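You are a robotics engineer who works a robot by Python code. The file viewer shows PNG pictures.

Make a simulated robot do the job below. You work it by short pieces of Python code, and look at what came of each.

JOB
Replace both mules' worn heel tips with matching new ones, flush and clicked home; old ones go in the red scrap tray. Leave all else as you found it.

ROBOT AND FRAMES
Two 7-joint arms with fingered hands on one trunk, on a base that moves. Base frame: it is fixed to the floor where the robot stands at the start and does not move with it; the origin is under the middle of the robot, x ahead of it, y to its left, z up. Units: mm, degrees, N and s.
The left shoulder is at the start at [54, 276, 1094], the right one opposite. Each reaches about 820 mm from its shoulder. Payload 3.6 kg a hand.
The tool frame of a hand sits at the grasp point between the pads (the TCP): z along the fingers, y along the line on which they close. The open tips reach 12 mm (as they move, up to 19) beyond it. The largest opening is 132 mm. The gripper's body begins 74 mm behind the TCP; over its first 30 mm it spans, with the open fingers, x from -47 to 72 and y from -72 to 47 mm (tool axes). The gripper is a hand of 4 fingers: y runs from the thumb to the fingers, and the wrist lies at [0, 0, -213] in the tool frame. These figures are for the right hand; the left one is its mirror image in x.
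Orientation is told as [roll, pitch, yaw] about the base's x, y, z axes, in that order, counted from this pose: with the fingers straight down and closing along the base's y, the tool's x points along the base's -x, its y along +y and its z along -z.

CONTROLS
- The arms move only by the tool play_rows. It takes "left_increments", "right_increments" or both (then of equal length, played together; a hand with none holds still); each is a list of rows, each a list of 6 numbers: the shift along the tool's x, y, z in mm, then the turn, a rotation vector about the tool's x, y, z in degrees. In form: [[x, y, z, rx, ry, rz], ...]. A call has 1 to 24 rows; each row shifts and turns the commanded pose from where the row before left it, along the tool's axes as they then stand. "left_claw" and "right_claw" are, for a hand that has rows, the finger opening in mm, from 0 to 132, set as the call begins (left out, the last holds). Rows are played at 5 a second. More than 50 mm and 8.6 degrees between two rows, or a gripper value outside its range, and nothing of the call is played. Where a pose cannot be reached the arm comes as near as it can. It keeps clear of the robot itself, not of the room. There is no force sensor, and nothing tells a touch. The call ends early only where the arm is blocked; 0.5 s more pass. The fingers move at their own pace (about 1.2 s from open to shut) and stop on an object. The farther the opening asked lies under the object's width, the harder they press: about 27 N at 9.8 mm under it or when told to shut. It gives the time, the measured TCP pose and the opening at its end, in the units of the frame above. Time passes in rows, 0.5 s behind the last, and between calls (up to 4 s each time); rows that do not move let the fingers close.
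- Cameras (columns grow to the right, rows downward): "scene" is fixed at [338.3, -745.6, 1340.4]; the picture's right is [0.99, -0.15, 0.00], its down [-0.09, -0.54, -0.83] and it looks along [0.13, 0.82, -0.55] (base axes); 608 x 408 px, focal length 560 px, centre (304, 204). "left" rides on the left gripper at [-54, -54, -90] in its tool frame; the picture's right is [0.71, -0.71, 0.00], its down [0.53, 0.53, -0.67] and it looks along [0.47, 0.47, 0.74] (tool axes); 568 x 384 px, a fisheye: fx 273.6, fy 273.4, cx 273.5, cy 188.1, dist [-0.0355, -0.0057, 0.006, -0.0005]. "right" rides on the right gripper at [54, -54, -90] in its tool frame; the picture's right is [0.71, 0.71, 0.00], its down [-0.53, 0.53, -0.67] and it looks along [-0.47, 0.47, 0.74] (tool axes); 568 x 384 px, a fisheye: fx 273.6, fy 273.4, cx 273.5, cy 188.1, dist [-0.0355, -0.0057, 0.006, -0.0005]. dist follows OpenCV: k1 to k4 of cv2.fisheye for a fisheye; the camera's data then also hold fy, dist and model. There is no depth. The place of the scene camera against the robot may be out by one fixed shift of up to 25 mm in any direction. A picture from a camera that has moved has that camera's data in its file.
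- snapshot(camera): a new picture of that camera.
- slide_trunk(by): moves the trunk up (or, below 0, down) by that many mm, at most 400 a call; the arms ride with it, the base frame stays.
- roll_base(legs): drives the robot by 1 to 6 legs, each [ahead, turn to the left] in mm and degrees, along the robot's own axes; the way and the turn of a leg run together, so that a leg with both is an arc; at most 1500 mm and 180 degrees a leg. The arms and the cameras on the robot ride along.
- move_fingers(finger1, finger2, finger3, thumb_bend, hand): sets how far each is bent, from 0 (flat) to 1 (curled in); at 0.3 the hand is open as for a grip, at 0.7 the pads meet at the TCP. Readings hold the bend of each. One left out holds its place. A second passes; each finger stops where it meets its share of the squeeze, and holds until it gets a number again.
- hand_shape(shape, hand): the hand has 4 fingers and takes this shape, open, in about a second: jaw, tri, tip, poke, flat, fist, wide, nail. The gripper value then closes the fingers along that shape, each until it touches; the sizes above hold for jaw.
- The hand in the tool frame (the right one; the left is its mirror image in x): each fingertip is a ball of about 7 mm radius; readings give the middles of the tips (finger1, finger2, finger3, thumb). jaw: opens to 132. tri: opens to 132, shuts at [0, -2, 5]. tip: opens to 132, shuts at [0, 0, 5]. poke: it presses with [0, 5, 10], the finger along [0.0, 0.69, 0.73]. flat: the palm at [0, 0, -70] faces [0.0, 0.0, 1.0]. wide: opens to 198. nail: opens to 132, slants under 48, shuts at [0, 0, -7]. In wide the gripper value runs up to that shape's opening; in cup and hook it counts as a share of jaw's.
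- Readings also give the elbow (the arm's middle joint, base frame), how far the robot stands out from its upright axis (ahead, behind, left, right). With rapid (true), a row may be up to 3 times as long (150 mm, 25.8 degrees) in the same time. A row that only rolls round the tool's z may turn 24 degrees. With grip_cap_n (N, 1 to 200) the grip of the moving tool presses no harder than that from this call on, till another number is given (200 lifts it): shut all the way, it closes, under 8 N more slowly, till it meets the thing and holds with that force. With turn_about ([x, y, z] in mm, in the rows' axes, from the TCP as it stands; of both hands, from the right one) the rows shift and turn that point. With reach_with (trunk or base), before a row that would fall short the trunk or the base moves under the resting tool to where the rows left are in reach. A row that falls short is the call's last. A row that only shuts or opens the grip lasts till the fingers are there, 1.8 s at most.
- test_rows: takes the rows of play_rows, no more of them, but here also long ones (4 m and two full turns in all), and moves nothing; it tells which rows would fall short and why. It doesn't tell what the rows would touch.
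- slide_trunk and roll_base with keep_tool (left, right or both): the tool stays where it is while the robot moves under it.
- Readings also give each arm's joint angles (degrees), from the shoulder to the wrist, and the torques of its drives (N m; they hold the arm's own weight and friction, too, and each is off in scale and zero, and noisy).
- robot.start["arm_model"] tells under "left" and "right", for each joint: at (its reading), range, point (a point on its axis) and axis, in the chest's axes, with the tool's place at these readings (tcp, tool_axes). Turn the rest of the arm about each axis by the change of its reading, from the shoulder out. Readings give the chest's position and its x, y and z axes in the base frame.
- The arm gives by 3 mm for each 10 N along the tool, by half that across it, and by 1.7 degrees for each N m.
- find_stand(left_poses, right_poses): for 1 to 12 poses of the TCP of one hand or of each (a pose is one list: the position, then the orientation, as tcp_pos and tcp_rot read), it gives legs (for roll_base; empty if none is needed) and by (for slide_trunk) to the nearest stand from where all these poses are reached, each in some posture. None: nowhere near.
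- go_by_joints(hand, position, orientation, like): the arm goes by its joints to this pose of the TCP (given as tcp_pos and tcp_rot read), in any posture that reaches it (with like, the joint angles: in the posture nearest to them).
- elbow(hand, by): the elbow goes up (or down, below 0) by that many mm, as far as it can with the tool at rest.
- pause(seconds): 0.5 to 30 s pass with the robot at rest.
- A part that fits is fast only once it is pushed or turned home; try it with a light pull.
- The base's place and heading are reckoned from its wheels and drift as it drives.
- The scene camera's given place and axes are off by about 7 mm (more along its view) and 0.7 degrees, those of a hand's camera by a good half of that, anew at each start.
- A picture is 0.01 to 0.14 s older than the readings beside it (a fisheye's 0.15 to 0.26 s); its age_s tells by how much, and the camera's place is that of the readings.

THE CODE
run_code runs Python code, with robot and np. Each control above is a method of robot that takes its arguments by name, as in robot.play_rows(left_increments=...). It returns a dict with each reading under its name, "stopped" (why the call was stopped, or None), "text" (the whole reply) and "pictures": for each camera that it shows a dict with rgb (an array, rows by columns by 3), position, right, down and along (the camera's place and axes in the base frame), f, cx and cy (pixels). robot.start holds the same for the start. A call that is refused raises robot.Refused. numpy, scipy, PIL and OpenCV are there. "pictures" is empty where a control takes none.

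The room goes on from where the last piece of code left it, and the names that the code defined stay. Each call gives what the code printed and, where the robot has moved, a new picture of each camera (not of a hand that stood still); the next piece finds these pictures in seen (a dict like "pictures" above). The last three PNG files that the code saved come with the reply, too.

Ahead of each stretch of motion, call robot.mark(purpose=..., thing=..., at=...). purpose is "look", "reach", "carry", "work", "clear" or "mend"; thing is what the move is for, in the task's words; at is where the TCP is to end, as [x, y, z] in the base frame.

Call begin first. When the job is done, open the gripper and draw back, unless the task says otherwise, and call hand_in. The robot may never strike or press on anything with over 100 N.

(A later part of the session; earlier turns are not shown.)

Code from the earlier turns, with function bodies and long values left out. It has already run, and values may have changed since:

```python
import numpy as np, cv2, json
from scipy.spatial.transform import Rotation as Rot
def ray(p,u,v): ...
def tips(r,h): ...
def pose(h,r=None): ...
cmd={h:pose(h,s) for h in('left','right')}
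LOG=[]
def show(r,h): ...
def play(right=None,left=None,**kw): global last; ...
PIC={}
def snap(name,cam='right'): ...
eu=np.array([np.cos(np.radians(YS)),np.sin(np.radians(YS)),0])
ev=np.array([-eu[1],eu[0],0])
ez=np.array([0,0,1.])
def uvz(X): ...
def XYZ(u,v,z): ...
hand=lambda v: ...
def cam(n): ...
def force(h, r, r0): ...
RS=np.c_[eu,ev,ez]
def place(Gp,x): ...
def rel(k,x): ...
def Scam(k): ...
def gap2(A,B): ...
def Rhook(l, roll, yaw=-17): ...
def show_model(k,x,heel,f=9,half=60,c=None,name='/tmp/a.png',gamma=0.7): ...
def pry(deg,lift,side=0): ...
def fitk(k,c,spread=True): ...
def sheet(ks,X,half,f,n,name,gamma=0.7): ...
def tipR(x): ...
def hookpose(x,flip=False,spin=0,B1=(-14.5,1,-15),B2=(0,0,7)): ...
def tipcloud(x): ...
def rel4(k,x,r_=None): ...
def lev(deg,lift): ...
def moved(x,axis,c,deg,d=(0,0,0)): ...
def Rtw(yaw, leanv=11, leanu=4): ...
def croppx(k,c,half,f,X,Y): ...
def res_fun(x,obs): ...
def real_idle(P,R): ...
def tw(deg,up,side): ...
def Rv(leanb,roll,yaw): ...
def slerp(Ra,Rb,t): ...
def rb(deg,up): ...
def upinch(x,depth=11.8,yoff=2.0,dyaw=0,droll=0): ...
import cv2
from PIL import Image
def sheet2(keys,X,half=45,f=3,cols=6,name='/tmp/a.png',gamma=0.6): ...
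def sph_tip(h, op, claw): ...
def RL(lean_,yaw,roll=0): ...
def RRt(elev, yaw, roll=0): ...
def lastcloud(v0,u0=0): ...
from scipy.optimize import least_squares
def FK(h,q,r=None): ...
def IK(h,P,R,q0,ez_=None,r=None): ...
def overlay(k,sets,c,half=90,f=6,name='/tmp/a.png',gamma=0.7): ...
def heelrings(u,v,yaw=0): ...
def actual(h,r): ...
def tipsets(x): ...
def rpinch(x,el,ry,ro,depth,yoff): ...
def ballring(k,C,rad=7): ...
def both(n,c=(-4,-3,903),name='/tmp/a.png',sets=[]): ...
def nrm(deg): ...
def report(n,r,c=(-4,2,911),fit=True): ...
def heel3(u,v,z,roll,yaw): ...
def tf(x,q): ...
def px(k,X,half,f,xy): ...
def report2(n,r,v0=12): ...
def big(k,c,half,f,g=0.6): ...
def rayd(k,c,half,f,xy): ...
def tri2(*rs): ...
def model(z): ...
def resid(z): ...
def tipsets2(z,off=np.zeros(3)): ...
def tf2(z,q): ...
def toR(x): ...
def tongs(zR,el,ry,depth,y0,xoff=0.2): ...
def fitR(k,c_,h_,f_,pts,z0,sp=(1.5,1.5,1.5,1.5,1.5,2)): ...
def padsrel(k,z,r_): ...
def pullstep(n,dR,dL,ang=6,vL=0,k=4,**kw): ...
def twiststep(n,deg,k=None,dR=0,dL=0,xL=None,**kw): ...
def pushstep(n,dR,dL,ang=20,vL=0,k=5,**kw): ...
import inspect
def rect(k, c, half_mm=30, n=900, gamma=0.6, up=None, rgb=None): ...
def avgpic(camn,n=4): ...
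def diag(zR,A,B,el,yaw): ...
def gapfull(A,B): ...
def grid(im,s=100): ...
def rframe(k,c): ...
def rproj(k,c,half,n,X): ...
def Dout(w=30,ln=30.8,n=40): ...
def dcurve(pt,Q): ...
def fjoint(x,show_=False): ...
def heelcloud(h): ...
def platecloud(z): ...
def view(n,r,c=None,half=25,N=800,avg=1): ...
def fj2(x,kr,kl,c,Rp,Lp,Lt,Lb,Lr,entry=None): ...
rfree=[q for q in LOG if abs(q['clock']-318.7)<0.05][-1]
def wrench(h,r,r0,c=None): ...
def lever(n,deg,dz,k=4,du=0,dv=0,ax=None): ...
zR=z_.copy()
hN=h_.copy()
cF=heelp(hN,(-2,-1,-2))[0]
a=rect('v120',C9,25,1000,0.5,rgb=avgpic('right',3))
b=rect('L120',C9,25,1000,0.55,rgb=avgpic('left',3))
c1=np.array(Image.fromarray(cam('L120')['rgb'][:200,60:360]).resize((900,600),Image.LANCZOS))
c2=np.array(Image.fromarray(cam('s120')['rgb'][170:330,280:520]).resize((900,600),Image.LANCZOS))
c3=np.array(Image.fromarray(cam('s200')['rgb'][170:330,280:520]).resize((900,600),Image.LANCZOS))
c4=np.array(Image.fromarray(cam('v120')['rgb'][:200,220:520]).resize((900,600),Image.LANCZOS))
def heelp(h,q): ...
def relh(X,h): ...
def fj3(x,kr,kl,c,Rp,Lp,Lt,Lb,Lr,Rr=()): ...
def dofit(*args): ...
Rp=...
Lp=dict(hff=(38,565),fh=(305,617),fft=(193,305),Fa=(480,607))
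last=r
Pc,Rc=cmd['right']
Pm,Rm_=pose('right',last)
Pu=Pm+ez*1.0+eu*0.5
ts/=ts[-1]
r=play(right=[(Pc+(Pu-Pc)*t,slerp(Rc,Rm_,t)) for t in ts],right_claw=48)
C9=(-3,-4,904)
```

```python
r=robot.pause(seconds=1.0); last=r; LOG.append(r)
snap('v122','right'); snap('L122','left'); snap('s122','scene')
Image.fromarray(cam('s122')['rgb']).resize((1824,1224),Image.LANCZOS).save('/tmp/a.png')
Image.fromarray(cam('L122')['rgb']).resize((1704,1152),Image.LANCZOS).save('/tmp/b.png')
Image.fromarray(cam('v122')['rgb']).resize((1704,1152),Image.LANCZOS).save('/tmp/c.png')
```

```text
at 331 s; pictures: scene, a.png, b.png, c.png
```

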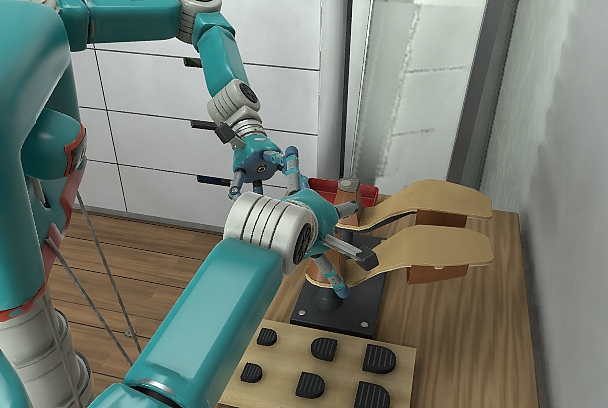

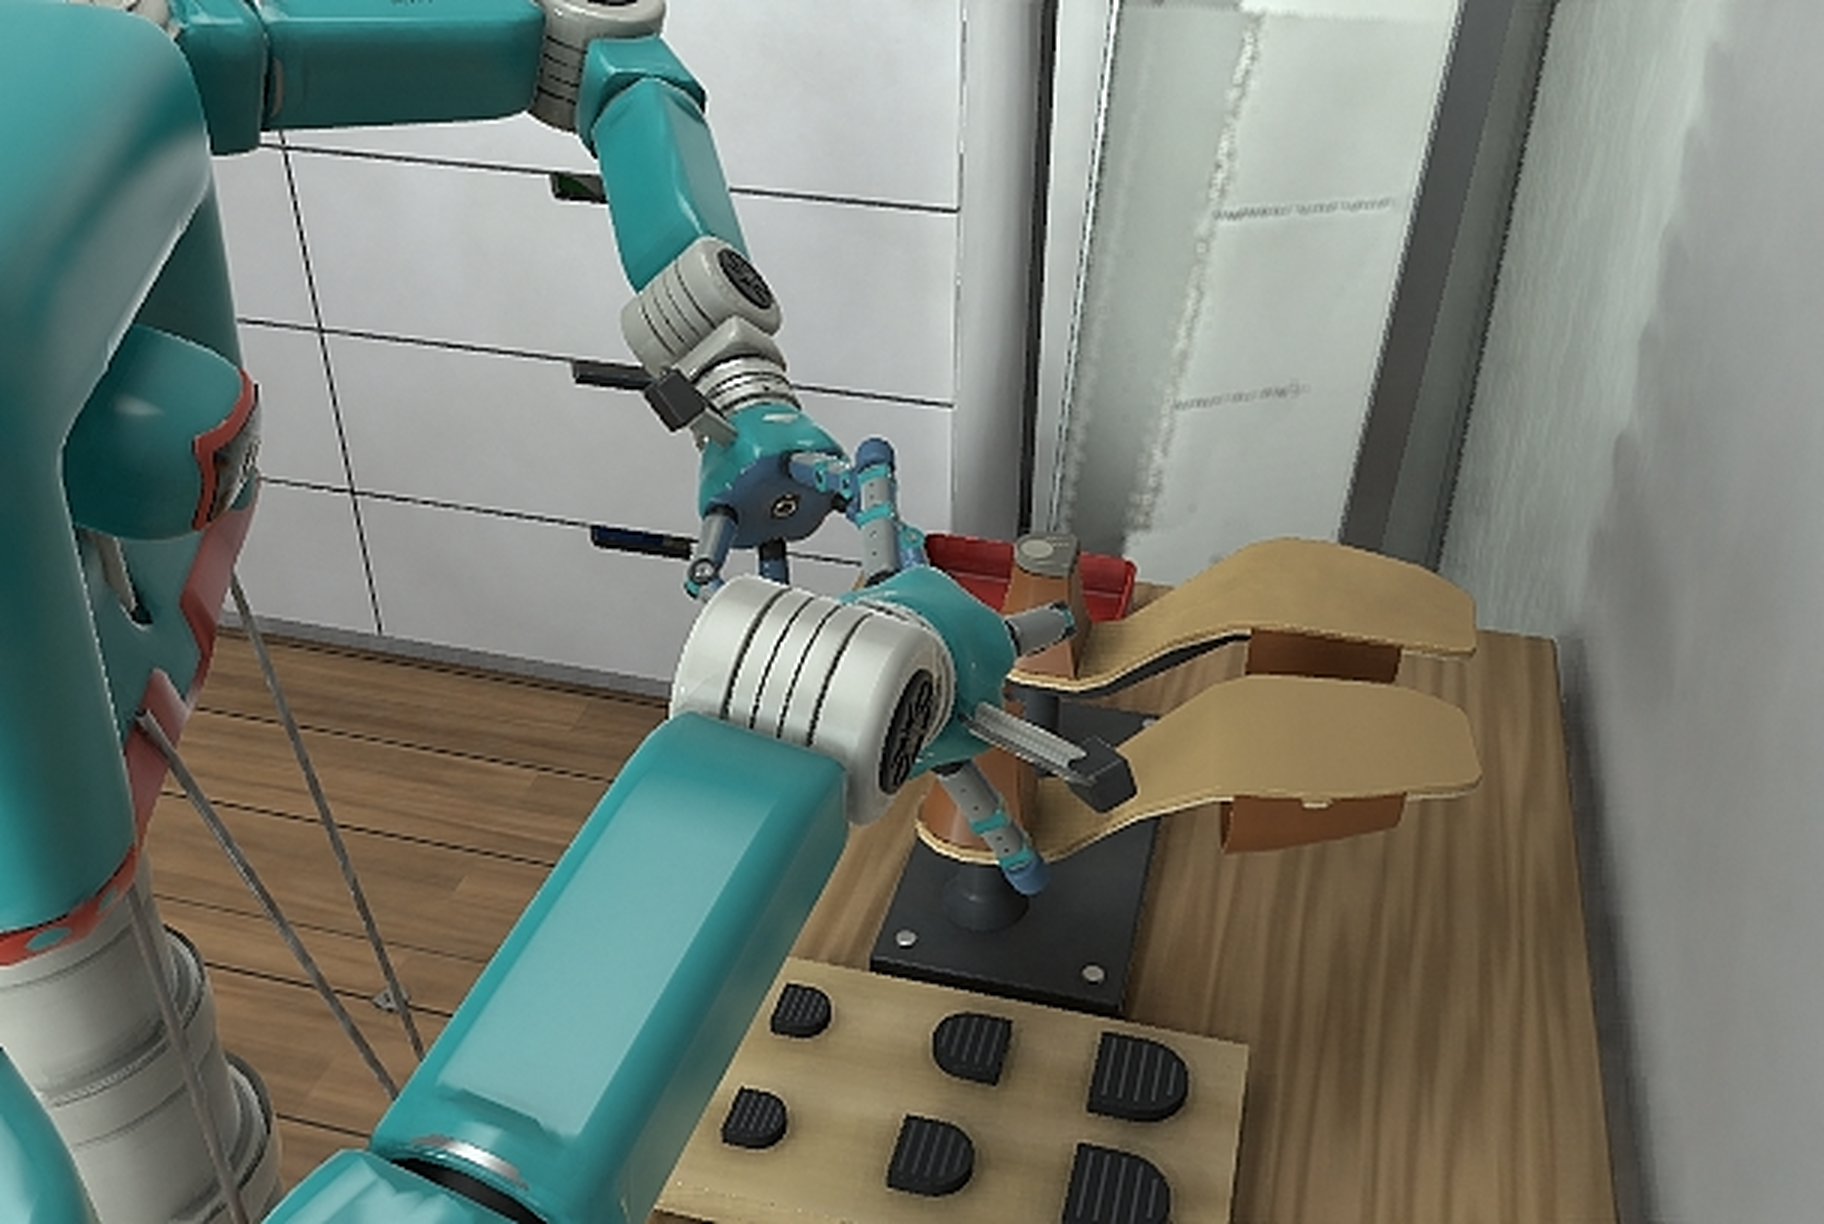

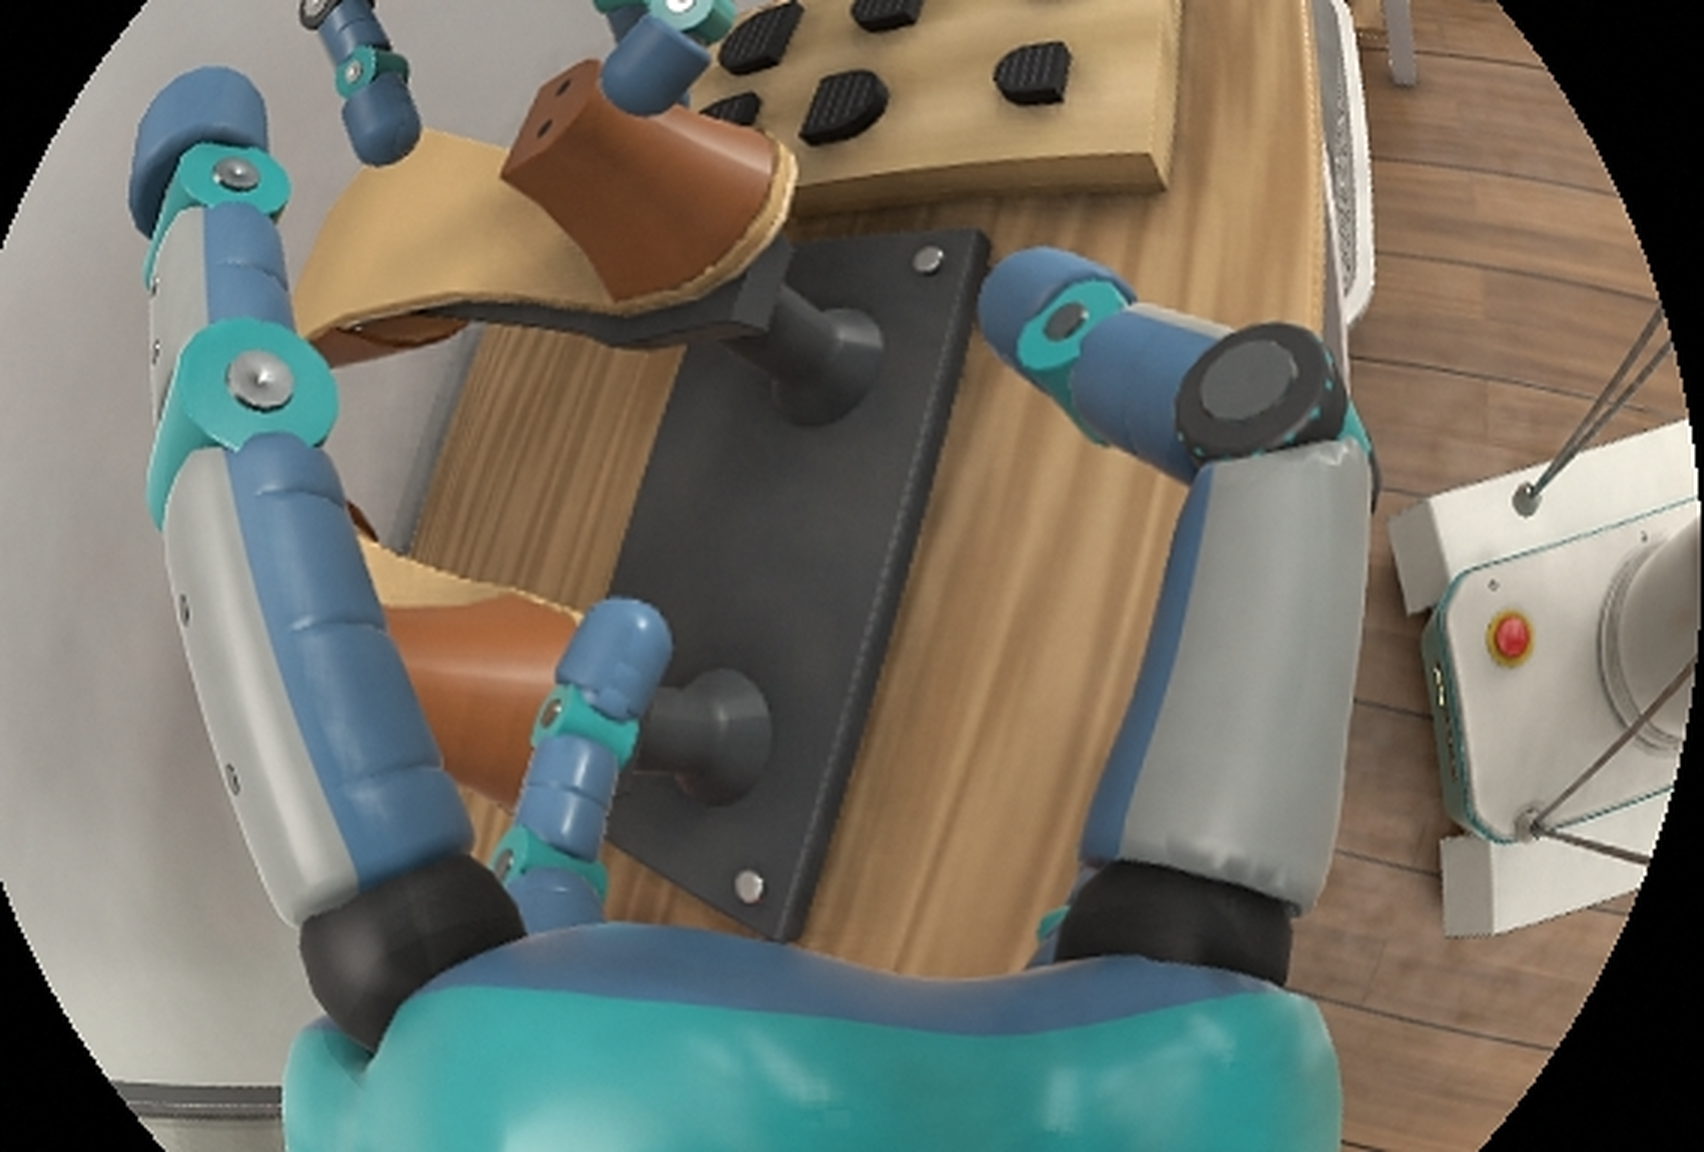

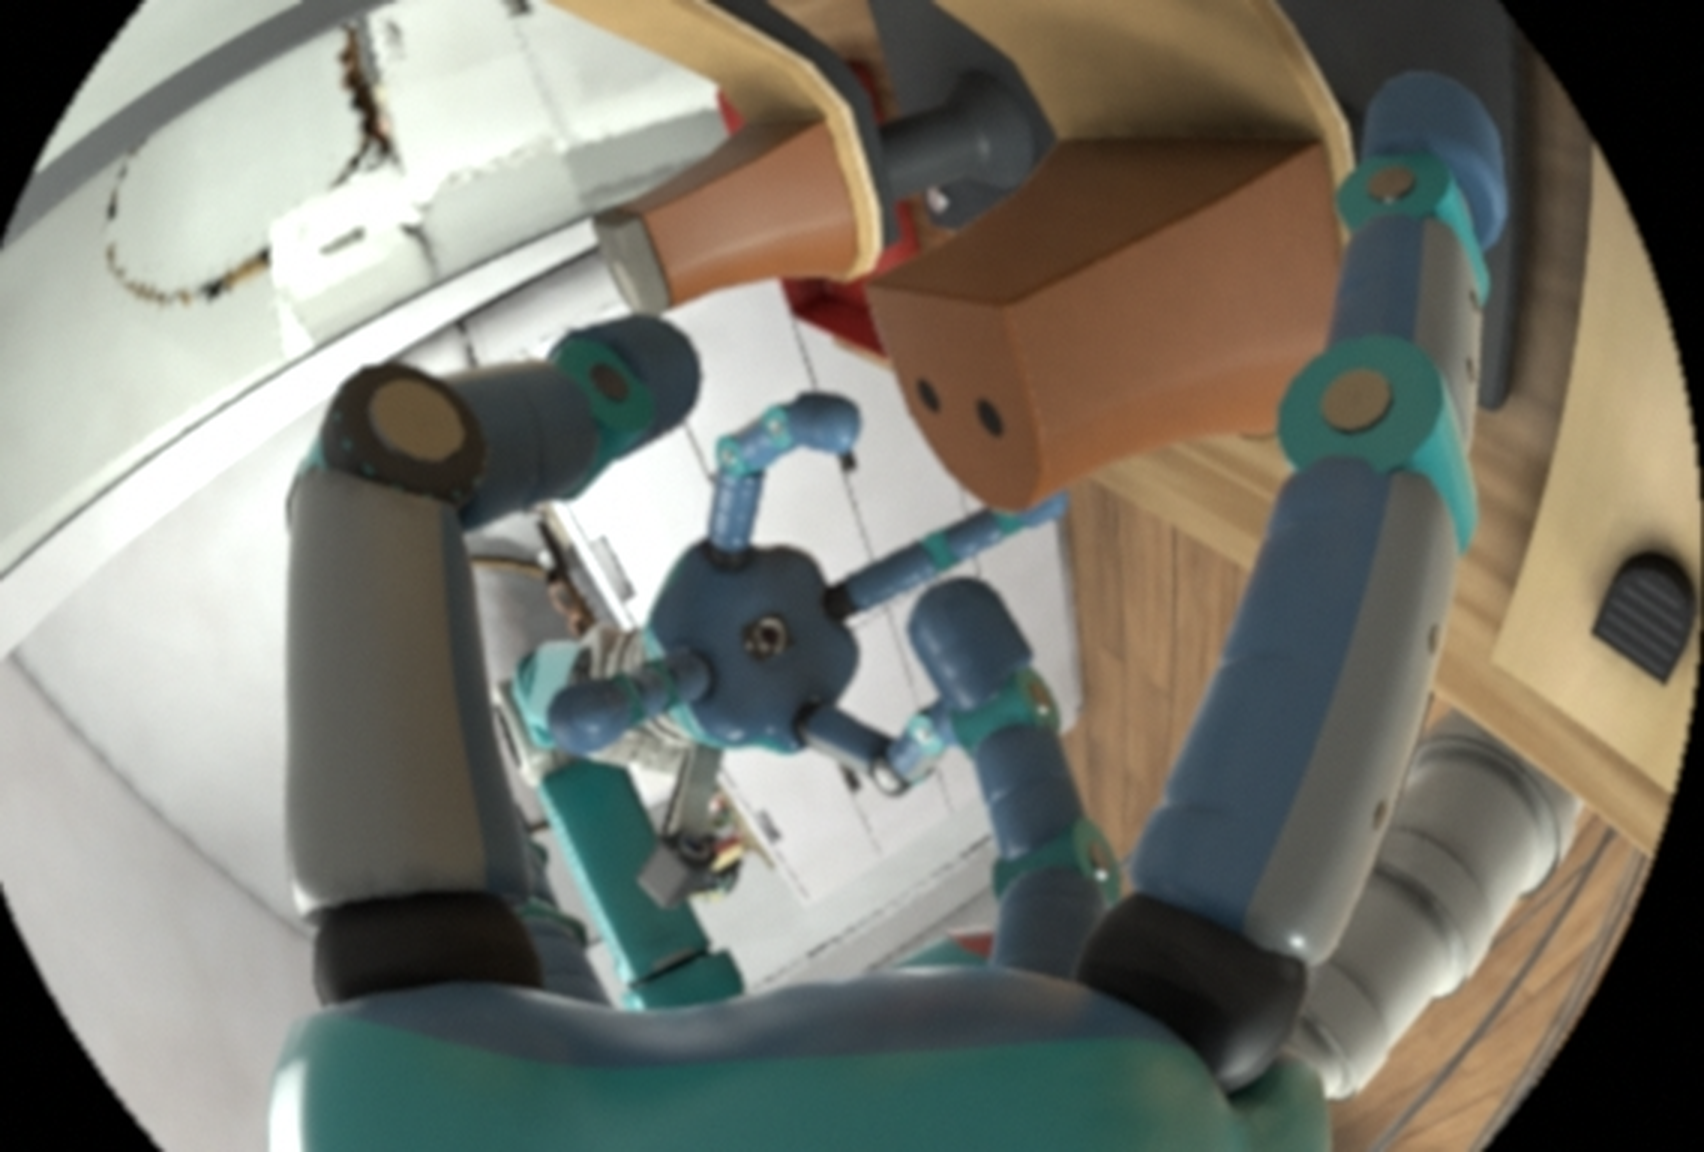

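```python
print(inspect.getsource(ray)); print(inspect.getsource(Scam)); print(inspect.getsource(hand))
Image.fromarray(cam('s122')['rgb'][313:353,105:155]).resize((1000,800),Image.BICUBIC).save('/tmp/a.png')
PIC['S122']=PIC['s122']
p=cam('S122'); d=np.ravel(ray(p,130,333))[-3:]; o=np.array(p['position']); print('floor tip',o+d*(5-o[2])/d[2])
for i,q in enumerate(LOG[:75]):
    s_=''
    for h in ('right','left'):
        P,R=pose(h,q); z=R[:,2]; y=R[:,1]
        s_+=' | %s %s el%3.0f az%4.0f yaz%4.0f op%5.1f %s'%(h[0],uvz(P).round(0),np.degrees(np.arcsin(-z[2])),np.degrees(np.arctan2(z@ev,z@eu)),np.degrees(np.arctan2(y@ev,y@eu)),q[h+'_opening'],q[h+'_shape'])
    print(i,q['clock'],s_)
```

```text
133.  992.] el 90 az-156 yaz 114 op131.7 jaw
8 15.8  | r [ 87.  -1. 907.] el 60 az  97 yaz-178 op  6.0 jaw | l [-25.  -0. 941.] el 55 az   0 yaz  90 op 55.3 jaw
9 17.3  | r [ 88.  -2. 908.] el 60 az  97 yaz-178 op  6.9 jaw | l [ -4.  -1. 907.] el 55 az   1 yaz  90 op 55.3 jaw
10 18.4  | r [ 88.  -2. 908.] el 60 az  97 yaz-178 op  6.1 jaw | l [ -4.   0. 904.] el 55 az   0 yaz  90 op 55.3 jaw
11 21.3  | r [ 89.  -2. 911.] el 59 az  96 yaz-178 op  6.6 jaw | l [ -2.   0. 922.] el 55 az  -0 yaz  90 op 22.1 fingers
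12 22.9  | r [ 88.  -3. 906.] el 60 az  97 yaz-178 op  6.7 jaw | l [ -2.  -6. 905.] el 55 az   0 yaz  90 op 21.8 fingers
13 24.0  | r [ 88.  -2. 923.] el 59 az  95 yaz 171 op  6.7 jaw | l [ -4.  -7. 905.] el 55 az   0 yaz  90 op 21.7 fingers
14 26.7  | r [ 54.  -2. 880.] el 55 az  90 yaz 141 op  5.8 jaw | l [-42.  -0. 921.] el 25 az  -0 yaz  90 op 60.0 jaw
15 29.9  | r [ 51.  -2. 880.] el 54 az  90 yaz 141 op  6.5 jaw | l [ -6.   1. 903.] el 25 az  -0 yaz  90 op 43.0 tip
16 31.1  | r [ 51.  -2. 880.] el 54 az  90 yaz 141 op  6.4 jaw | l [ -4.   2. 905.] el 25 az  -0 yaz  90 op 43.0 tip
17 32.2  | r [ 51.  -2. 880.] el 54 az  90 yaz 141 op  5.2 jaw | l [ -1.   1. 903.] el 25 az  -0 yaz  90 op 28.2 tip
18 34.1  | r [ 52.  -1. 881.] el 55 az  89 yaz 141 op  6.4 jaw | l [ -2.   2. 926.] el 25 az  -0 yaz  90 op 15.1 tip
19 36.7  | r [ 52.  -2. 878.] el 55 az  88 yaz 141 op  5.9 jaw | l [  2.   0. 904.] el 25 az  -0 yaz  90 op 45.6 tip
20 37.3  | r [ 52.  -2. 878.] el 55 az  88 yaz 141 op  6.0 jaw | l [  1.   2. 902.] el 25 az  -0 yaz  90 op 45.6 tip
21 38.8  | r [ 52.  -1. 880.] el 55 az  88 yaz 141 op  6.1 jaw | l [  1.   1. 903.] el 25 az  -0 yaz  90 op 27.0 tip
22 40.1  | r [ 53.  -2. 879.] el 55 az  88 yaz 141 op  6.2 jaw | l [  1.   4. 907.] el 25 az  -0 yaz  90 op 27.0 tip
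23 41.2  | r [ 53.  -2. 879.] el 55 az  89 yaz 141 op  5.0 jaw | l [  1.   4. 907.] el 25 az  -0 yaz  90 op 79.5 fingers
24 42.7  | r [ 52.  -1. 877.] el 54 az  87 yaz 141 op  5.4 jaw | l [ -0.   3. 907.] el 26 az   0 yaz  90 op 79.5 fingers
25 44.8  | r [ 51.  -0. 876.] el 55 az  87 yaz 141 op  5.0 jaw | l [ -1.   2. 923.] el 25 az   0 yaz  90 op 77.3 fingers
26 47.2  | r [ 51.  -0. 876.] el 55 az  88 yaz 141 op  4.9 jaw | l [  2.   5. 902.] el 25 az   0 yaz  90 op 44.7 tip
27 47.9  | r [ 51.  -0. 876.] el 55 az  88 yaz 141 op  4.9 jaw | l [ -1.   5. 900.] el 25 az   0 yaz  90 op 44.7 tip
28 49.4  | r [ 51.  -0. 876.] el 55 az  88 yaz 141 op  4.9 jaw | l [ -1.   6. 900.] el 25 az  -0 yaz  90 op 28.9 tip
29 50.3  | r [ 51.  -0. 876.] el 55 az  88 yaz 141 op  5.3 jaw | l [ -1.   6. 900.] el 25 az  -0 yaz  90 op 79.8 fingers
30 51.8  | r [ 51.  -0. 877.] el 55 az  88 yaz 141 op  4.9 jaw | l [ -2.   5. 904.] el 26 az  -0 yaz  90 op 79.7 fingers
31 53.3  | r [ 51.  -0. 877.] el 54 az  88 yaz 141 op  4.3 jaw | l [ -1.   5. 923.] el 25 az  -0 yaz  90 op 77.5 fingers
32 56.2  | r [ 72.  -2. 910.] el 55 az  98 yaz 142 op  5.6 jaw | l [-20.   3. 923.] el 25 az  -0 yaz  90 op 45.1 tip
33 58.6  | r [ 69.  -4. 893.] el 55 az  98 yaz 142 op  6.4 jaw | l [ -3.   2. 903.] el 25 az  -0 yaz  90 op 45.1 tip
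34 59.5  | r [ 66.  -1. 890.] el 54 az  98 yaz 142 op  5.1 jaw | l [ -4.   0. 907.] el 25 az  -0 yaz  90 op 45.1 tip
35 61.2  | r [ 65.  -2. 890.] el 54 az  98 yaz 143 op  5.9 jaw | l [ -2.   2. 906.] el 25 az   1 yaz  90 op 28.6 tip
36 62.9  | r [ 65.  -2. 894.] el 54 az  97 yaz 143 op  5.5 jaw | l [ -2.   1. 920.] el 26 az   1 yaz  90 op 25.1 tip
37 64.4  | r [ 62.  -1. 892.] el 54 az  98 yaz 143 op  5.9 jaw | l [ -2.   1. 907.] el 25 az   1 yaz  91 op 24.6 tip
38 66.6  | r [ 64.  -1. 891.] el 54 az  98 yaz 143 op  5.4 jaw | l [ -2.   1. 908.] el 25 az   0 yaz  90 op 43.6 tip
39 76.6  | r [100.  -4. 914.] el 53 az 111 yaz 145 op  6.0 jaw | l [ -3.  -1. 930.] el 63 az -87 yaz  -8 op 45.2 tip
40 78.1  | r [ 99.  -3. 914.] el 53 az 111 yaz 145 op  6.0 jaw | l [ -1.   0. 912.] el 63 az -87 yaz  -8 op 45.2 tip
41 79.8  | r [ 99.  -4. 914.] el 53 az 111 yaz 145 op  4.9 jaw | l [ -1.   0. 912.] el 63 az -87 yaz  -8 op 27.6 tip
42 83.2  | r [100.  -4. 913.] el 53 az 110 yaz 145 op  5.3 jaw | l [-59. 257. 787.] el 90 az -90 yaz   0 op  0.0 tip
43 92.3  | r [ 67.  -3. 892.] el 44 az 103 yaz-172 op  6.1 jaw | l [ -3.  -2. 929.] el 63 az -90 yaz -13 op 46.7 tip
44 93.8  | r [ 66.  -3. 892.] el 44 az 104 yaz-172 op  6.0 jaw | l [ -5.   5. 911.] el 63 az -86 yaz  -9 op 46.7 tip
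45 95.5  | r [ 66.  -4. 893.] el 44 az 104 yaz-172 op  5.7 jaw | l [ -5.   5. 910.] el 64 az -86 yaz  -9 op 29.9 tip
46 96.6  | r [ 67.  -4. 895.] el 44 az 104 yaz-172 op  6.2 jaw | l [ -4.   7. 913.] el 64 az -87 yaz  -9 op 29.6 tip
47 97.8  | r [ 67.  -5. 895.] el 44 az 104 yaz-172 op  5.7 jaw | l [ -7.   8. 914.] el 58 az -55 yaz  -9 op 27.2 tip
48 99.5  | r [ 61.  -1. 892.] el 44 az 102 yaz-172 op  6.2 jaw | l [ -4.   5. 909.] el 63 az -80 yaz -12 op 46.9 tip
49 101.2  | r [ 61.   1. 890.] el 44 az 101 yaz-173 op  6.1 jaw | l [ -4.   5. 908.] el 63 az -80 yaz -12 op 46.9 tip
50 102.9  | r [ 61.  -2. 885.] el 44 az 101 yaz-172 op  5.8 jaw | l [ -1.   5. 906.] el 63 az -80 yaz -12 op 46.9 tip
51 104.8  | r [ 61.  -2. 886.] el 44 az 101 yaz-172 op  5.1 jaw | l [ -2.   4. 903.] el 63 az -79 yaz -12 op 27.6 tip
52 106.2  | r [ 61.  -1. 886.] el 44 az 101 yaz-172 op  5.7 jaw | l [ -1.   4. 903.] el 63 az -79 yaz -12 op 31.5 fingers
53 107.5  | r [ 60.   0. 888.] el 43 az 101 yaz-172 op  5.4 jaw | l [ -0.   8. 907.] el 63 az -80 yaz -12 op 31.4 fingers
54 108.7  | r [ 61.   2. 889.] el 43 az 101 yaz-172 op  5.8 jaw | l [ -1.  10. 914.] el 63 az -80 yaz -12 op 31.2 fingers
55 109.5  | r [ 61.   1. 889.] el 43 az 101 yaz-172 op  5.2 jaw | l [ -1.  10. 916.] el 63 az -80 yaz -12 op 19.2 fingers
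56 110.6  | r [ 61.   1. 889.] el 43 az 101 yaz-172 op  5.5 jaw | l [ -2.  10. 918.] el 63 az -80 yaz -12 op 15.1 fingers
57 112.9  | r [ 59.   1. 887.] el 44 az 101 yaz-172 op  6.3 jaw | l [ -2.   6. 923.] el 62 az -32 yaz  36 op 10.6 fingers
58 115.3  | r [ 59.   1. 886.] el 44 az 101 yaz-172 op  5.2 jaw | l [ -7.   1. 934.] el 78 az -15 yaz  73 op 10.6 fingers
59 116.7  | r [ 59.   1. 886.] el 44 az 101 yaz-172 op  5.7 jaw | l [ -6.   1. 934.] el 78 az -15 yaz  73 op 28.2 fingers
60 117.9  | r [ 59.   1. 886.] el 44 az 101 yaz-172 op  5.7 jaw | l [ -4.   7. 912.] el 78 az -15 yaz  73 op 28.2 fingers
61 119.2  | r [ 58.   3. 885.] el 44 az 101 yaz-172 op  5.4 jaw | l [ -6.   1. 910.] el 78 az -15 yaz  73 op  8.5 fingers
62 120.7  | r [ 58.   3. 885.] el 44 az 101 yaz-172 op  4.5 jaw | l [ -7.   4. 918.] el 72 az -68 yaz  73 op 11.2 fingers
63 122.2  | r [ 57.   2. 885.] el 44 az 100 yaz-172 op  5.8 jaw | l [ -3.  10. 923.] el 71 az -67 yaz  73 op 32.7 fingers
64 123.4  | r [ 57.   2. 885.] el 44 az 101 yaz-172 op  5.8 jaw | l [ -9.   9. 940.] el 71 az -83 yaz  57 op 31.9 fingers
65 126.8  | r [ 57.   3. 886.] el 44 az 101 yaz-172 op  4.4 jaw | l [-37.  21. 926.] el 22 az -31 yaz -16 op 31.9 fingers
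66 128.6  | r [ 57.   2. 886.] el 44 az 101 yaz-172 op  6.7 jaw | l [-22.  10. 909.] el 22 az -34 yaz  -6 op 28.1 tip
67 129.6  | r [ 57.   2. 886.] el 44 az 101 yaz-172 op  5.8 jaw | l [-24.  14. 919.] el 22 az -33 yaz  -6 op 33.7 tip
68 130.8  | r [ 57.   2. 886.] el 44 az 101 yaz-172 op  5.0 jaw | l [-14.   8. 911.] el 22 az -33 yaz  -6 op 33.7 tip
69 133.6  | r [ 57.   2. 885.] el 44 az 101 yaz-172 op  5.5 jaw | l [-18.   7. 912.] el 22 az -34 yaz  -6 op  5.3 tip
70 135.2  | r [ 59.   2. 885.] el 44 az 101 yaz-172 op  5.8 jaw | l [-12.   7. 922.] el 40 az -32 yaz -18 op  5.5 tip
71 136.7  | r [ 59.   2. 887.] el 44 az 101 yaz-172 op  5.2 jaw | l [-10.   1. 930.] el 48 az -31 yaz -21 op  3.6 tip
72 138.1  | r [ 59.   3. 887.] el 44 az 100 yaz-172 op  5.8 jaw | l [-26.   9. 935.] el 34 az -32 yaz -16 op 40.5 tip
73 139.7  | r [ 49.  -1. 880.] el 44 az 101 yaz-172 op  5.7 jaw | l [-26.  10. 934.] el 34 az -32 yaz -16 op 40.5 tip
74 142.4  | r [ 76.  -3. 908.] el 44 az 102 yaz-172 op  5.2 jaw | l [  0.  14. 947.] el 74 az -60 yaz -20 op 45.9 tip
at 331 s; pictures: a.png
```

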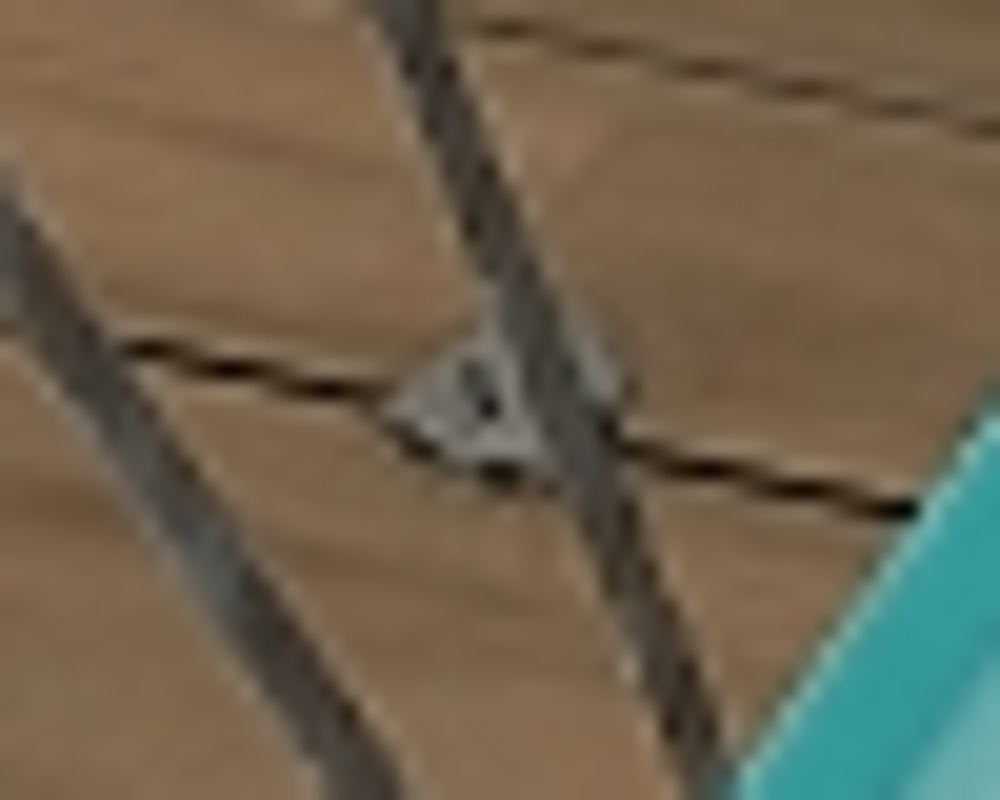

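```python
p=cam('S122'); d=np.ravel(ray(p,130.3,332.7))[-3:]; o=np.array(p['position']); FT=o+d*(5-o[2])/d[2]; print('floor tip',FT.round())
for h in ('left','right'):
    for rot in ([0,0,0],[0,0,90],[0,-25,90]):
        try:
            q=robot.find_stand(**{h+'_poses':[[*FT[:2],10,*rot],[*FT[:2],80,*rot]]}); print(h,rot,q['text'][:300] if isinstance(q,dict) else q)
        except Exception as e: print(h,rot,e)
print([k for k in PIC.keys()][:120])
for i,q in enumerate(LOG[:8]):
    s_=''
    for h in ('right','left'):
        P,R=pose(h,q); z=R[:,2]; y=R[:,1]
        s_+=' | %s %s el%3.0f az%4.0f yaz%4.0f op%5.1f %s'%(h[0],uvz(P).round(0),np.degrees(np.arcsin(-z[2])),np.degrees(np.arctan2(z@ev,z@eu)),np.degrees(np.arctan2(y@ev,y@eu)),q[h+'_opening'],q[h+'_shape'])
    print(i,q['clock'],s_)
```

```text
floor tip [ 20. 637.   5.]
left [0, 0, 0] legs: [[0.0, -76.0], [-309.2, 0.0], [0.0, 76.0]]
by: -300.0
left [0, 0, 90] legs: [[0.0, -76.0], [-309.2, 0.0], [0.0, 76.0]]
by: -300.0
left [0, -25, 90] legs: [[0.0, -71.6], [-237.2, 0.0], [0.0, 71.6]]
by: -300.0
right [0, 0, 0] legs: [[0.0, -80.5], [-912.4, 0.0], [0.0, 95.5]]
by: -300.0
right [0, 0, 90] legs: [[0.0, -70.0], [-877.9, 0.0], [0.0, 100.0]]
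by: -300.0
right [0, -25, 90] legs: [[0.0, -51.3], [-480.2, 0.0], [0.0, 141.3]]
by: -300.0
['v1', 'v0', 'v2', 'S', 'v3', 'v4', 'v5', 'S5', 'v6', 'S6', 'L1', 'v7', 'L2', 'L3', 'L4', 'v8', 'S8', 'L5', 'S9', 'L6', 'v9', 'S10', 'L7', 'v10', 'L8', 'v11', 'L9', 'v12', 'S12', 'L10', 'v13', 'L11', 'v14', 'L12', 'v15', 'L13', 'v16', 'L14', 'v17', 'L15', 'v18', 'L16', 'v19', 'L17', 'v20', 'L18', 'v21', 'L19', 'v22', 'L20', 'v23', 'S20', 'L21', 'v24', 'L22', 'L23', 'v25', 'L24', 'v26', 'L25', 'L26', 'v27', 'L27', 'v28', 'L28', 'v29', 'L0', 'L29', 'v30', 'S30', 'L30', 'v31', 'L31', 'L32', 'L33', 'S33', 'L34', 'S34', 'L35', 'S35', 'S36', 'L36', 'v36', 'L37', 'v37', 'S37', 'L38', 'L39', 'L40', 'L41', 'S41', 'L42', 'S42', 'L43', 'v43', 'L44', 'S44', 'L45', 'S45', 'L46', 'S46', 'L47', 'S47', 'L48', 'S48', 'L49', 'S49', 'L50', 'S50', 'L51', 'S51', 'L52', 'S52', 'L53', 'S53', 'L54', 'S54', 'L55', 'S55', 'v55']
0 2.1  | r [ -19. -114.  991.] el 90 az   0 yaz 162 op 69.9 jaw | l [-144.  133.  993.] el 90 az-156 yaz 114 op131.7 jaw
1 4.2  | r [ -2.  -9. 943.] el 90 az -64 yaz 179 op 69.9 jaw | l [-144.  133.  992.] el 90 az-156 yaz 114 op131.7 jaw
2 5.5  | r [ -3.   2. 906.] el 90 az 154 yaz-180 op 47.1 jaw | l [-144.  133.  992.] el 90 az-156 yaz 114 op131.7 jaw
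3 6.1  | r [ -2.   1. 902.] el 90 az 153 yaz-180 op 48.2 jaw | l [-144.  133.  992.] el 90 az-156 yaz 114 op131.7 jaw
4 7.3  | r [ -2.   1. 901.] el 90 az 153 yaz-180 op 32.4 jaw | l [-144.  133.  992.] el 90 az-156 yaz 114 op131.7 jaw
5 9.0  | r [ -2.   1. 920.] el 90 az 162 yaz-180 op 32.5 jaw | l [-144.  133.  992.] el 90 az-156 yaz 114 op131.7 jaw
6 10.5  | r [ -1.   1. 902.] el 90 az  63 yaz 180 op 33.0 jaw | l [-144.  133.  992.] el 90 az-156 yaz 114 op131.7 jaw
7 12.6  | r [  5.  -0. 934.] el 90 az  90 yaz-180 op 46.5 jaw | l [-144.  133.  992.] el 90 az-156 yaz 114 op131.7 jaw
at 331 s; pictures: scene
```

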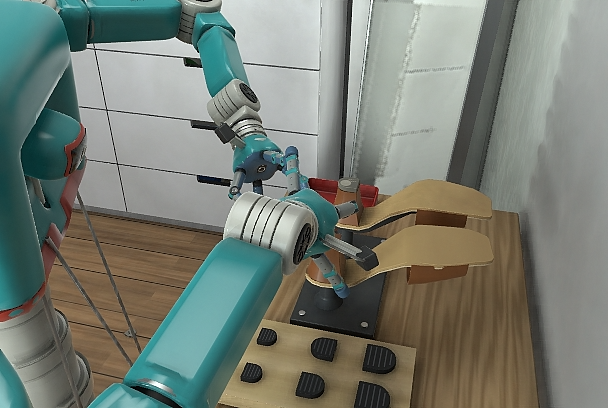

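```python
ks=[k for k in PIC if k[0] in 'Lv' and 15<PIC[k]['r']['clock']<100]
print([(k,PIC[k]['r']['clock']) for k in ks])
for i in list(range(9,12))+list(range(16,48)):
    q=LOG[i]; T=tips(q,'left'); ref=LOG[9] if i<13 else LOG[15] if i<39 else LOG[39] if i<43 else LOG[43]
    print(i,q['clock'],np.round([uvz(t) for t in T[[1,3]]],1).tolist(),'FL',force('left',q,ref),'Rz',round(q['right_tcp_pos'][2],1),np.round(np.array(q['left_fingertips'])[[1,3],1],1))
```

```text
[('L1', 15.8), ('v7', 15.8), ('L2', 17.3), ('L3', 19.4), ('L4', 21.3), ('v8', 21.3), ('L5', 22.9), ('L6', 27.6), ('v9', 27.6), ('L7', 29.9), ('v10', 29.9), ('L8', 32.2), ('v11', 32.2), ('L9', 34.1), ('v12', 34.1), ('L10', 36.7), ('v13', 36.7), ('L11', 38.8), ('v14', 38.8), ('L12', 40.1), ('v15', 40.1), ('L13', 41.2), ('v16', 41.2), ('L14', 42.7), ('v17', 42.7), ('L15', 44.8), ('v18', 44.8), ('L16', 47.2), ('v19', 47.2), ('L17', 49.4), ('v20', 49.4), ('L18', 51.8), ('v21', 51.8), ('L19', 53.3), ('v22', 53.3), ('L20', 56.2), ('v23', 56.2), ('L21', 58.6), ('v24', 58.6), ('L22', 61.2), ('L23', 62.9), ('v25', 62.9), ('L24', 66.6), ('v26', 66.6), ('L25', 66.6), ('L26', 76.6), ('v27', 76.6), ('L27', 78.1), ('v28', 78.1), ('L28', 79.8), ('v29', 79.8), ('L29', 83.2), ('v30', 83.2), ('L30', 92.3), ('v31', 92.3), ('L31', 93.8), ('L32', 95.5), ('L33', 96.6), ('L34', 97.8), ('L35', 99.5), ('L36', 99.5), ('v36', 99.5)]
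9 17.3 [[-0.3, 32.9, 902.8], [-0.4, -35.7, 902.7]] FL [0. 0. 0.] Rz 907.5 [ 34.2 -34.4]
10 18.4 [[-0.5, 34.5, 900.1], [-0.6, -34.1, 900.1]] FL [-0.7 -0.5  0.1] Rz 907.9 [ 34.2 -34.4]
11 21.3 [[1.5, 26.6, 916.8], [1.5, -13.2, 917.0]] FL [-1.6  1.7  7.6] Rz 911.1 [ 26.4 -13.4]
16 31.1 [[0.4, 29.2, 902.1], [-0.0, -26.9, 902.4]] FL [-1.   0.2  0.7] Rz 880.1 [ 27.6 -28.5]
17 32.2 [[3.2, 19.3, 900.2], [2.1, -18.9, 902.2]] FL [-4.2  0.   1.5] Rz 879.9 [ 18.2 -20. ]
18 34.1 [[-5.3, 3.7, 927.6], [-2.0, -5.6, 926.3]] FL [-0.8 -0.4  0.7] Rz 880.6 [ 2.  -7.3]
19 36.7 [[6.7, 30.0, 901.2], [6.0, -29.0, 901.3]] FL [ 0.1 -0.1  0.1] Rz 877.7 [ 29.9 -29.1]
20 37.3 [[5.8, 31.7, 900.0], [5.1, -27.3, 900.1]] FL [-1.6  0.1  0.7] Rz 877.9 [ 29.9 -29.1]
21 38.8 [[5.3, 21.6, 900.6], [5.0, -16.6, 901.0]] FL [-2.9  1.6  0.9] Rz 880.2 [ 20.3 -17.9]
22 40.1 [[5.8, 23.9, 904.5], [5.6, -14.3, 905.0]] FL [-3.4  0.6 14. ] Rz 879.3 [ 20.3 -17.9]
23 41.2 [[5.9, 24.2, 904.6], [5.7, -14.0, 905.1]] FL [-3.3  0.5 13.9] Rz 879.4 [ 20.3 -17.9]
24 42.7 [[4.5, 23.6, 904.3], [4.3, -14.6, 904.8]] FL [ 1.2 -0.4 17.4] Rz 877.0 [ 20.3 -17.9]
25 44.8 [[-4.5, 5.2, 924.5], [-3.3, -2.0, 923.7]] FL [-2.1 -0.1  0.4] Rz 876.4 [ 2.9 -4.3]
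26 47.2 [[6.6, 32.9, 901.0], [6.2, -24.3, 900.5]] FL [-0.9 -0.1  0.2] Rz 876.5 [ 28.3 -28.9]
27 47.9 [[3.8, 33.1, 898.5], [3.3, -24.1, 898.0]] FL [ 0.5  0.  -0.4] Rz 876.5 [ 28.3 -28.9]
28 49.4 [[2.3, 27.2, 898.0], [2.4, -12.2, 898.2]] FL [-3.5  1.2 -0.1] Rz 876.5 [ 21.3 -18.1]
29 50.3 [[2.2, 27.3, 897.9], [2.3, -12.1, 898.2]] FL [-4.2  1.4 -0.2] Rz 876.5 [ 21.3 -18.1]
30 51.8 [[1.7, 24.2, 902.1], [1.6, -12.7, 902.2]] FL [ 0.2  1.8 16.3] Rz 876.6 [ 18.8 -18.1]
31 53.3 [[-4.8, 7.2, 924.7], [-2.8, -0.5, 923.2]] FL [-1.3 -0.1 -0.1] Rz 876.8 [ 2.1 -5.6]
32 56.2 [[-14.9, 32.8, 920.4], [-15.4, -25.9, 920.7]] FL [-1.3  0.2  0.4] Rz 910.1 [ 29.6 -29.1]
33 58.6 [[2.0, 31.2, 900.7], [1.6, -27.5, 901.0]] FL [-1.   0.3  0.4] Rz 892.9 [ 29.6 -29.1]
34 59.5 [[0.5, 30.0, 905.2], [0.1, -28.7, 905.5]] FL [0.2 0.  0.3] Rz 889.7 [ 29.6 -29.1]
35 61.2 [[0.2, 17.0, 904.4], [0.7, -15.4, 903.5]] FL [-4.7 -2.9  4.4] Rz 889.7 [ 15.3 -17.1]
36 62.9 [[0.6, 14.5, 918.5], [0.6, -16.2, 917.0]] FL [-7.6 -3.  17.2] Rz 894.3 [ 13.4 -17.3]
37 64.4 [[1.1, 14.0, 906.2], [1.1, -16.6, 904.7]] FL [-7.8 -1.9  5.8] Rz 892.2 [ 13.4 -17.3]
38 66.6 [[3.0, 30.0, 905.1], [2.0, -27.4, 904.8]] FL [-0.3 -0.  -0.1] Rz 891.4 [ 29.  -28.4]
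39 76.6 [[26.4, -7.6, 927.1], [-32.5, 0.5, 922.3]] FL [0. 0. 0.] Rz 913.6 [ 29.3 -30.3]
40 78.1 [[28.1, -6.1, 909.4], [-30.8, 2.1, 904.6]] FL [ 0.2 -0.5 -0.8] Rz 913.9 [ 29.3 -30.3]
41 79.8 [[16.8, -4.3, 909.8], [-23.0, 0.9, 905.4]] FL [ 1.3 -0.   0.2] Rz 914.4 [ 18.3 -22. ]
42 83.2 [[-56.2, 257.5, 781.6], [-63.9, 256.4, 781.4]] FL [ 0.5 -0.6 -1. ] Rz 912.8 [ 2.6 -5.1]
43 92.3 [[24.9, -11.3, 927.4], [-32.0, 2.6, 920.8]] FL [0. 0. 0.] Rz 891.8 [ 29.2 -29.8]
44 93.8 [[23.6, -2.3, 909.4], [-34.2, 7.4, 903.0]] FL [ 0.2  0.3 -0.1] Rz 892.1 [ 29.2 -29.8]
45 95.5 [[13.3, -0.1, 908.6], [-25.0, 7.0, 905.1]] FL [ 0.5 -0.1  1.8] Rz 893.2 [ 18.8 -20.3]
46 96.6 [[14.8, 2.1, 911.3], [-23.5, 9.2, 908.0]] FL [-3.6  1.5 13.6] Rz 894.9 [ 18.8 -20.3]
47 97.8 [[10.8, 2.8, 917.0], [-21.1, 8.7, 905.2]] FL [-1.6 -2.3  4. ] Rz 894.8 [ 18.1 -16.3]
at 331 s; pictures: none, as the robot has not moved
```

```python
def sheet(keys,c,half,n,cols,name,gamma=0.6):
    ims=[]
    for k in keys:
        im=rect(k,c,half,n,gamma); cv2.putText(im,'%s %.1f'%(k,PIC[k]['r']['clock']),(5,20),0,0.6,(255,0,0),2); ims.append(im)
    while len(ims)%cols: ims.append(np.zeros_like(ims[0]))
    Image.fromarray(np.vstack([np.hstack(ims[i:i+cols]) for i in range(0,len(ims),cols)])).save(name)
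sheet(['v10','v11','v12','v13','v14','v15','v17','v18','v19','v20','v21','v22','v24','v25','v26','v27'],(0,2,903),32,440,4,'/tmp/a.png')
sheet(['L7','L8','L9','L10','L11','L12','L14','L15','L16','L17','L18','L19','L21','L22','L23','L24'],(0,2,903),32,440,4,'/tmp/b.png')
```

```text
at 331 s; pictures: a.png, b.png
```

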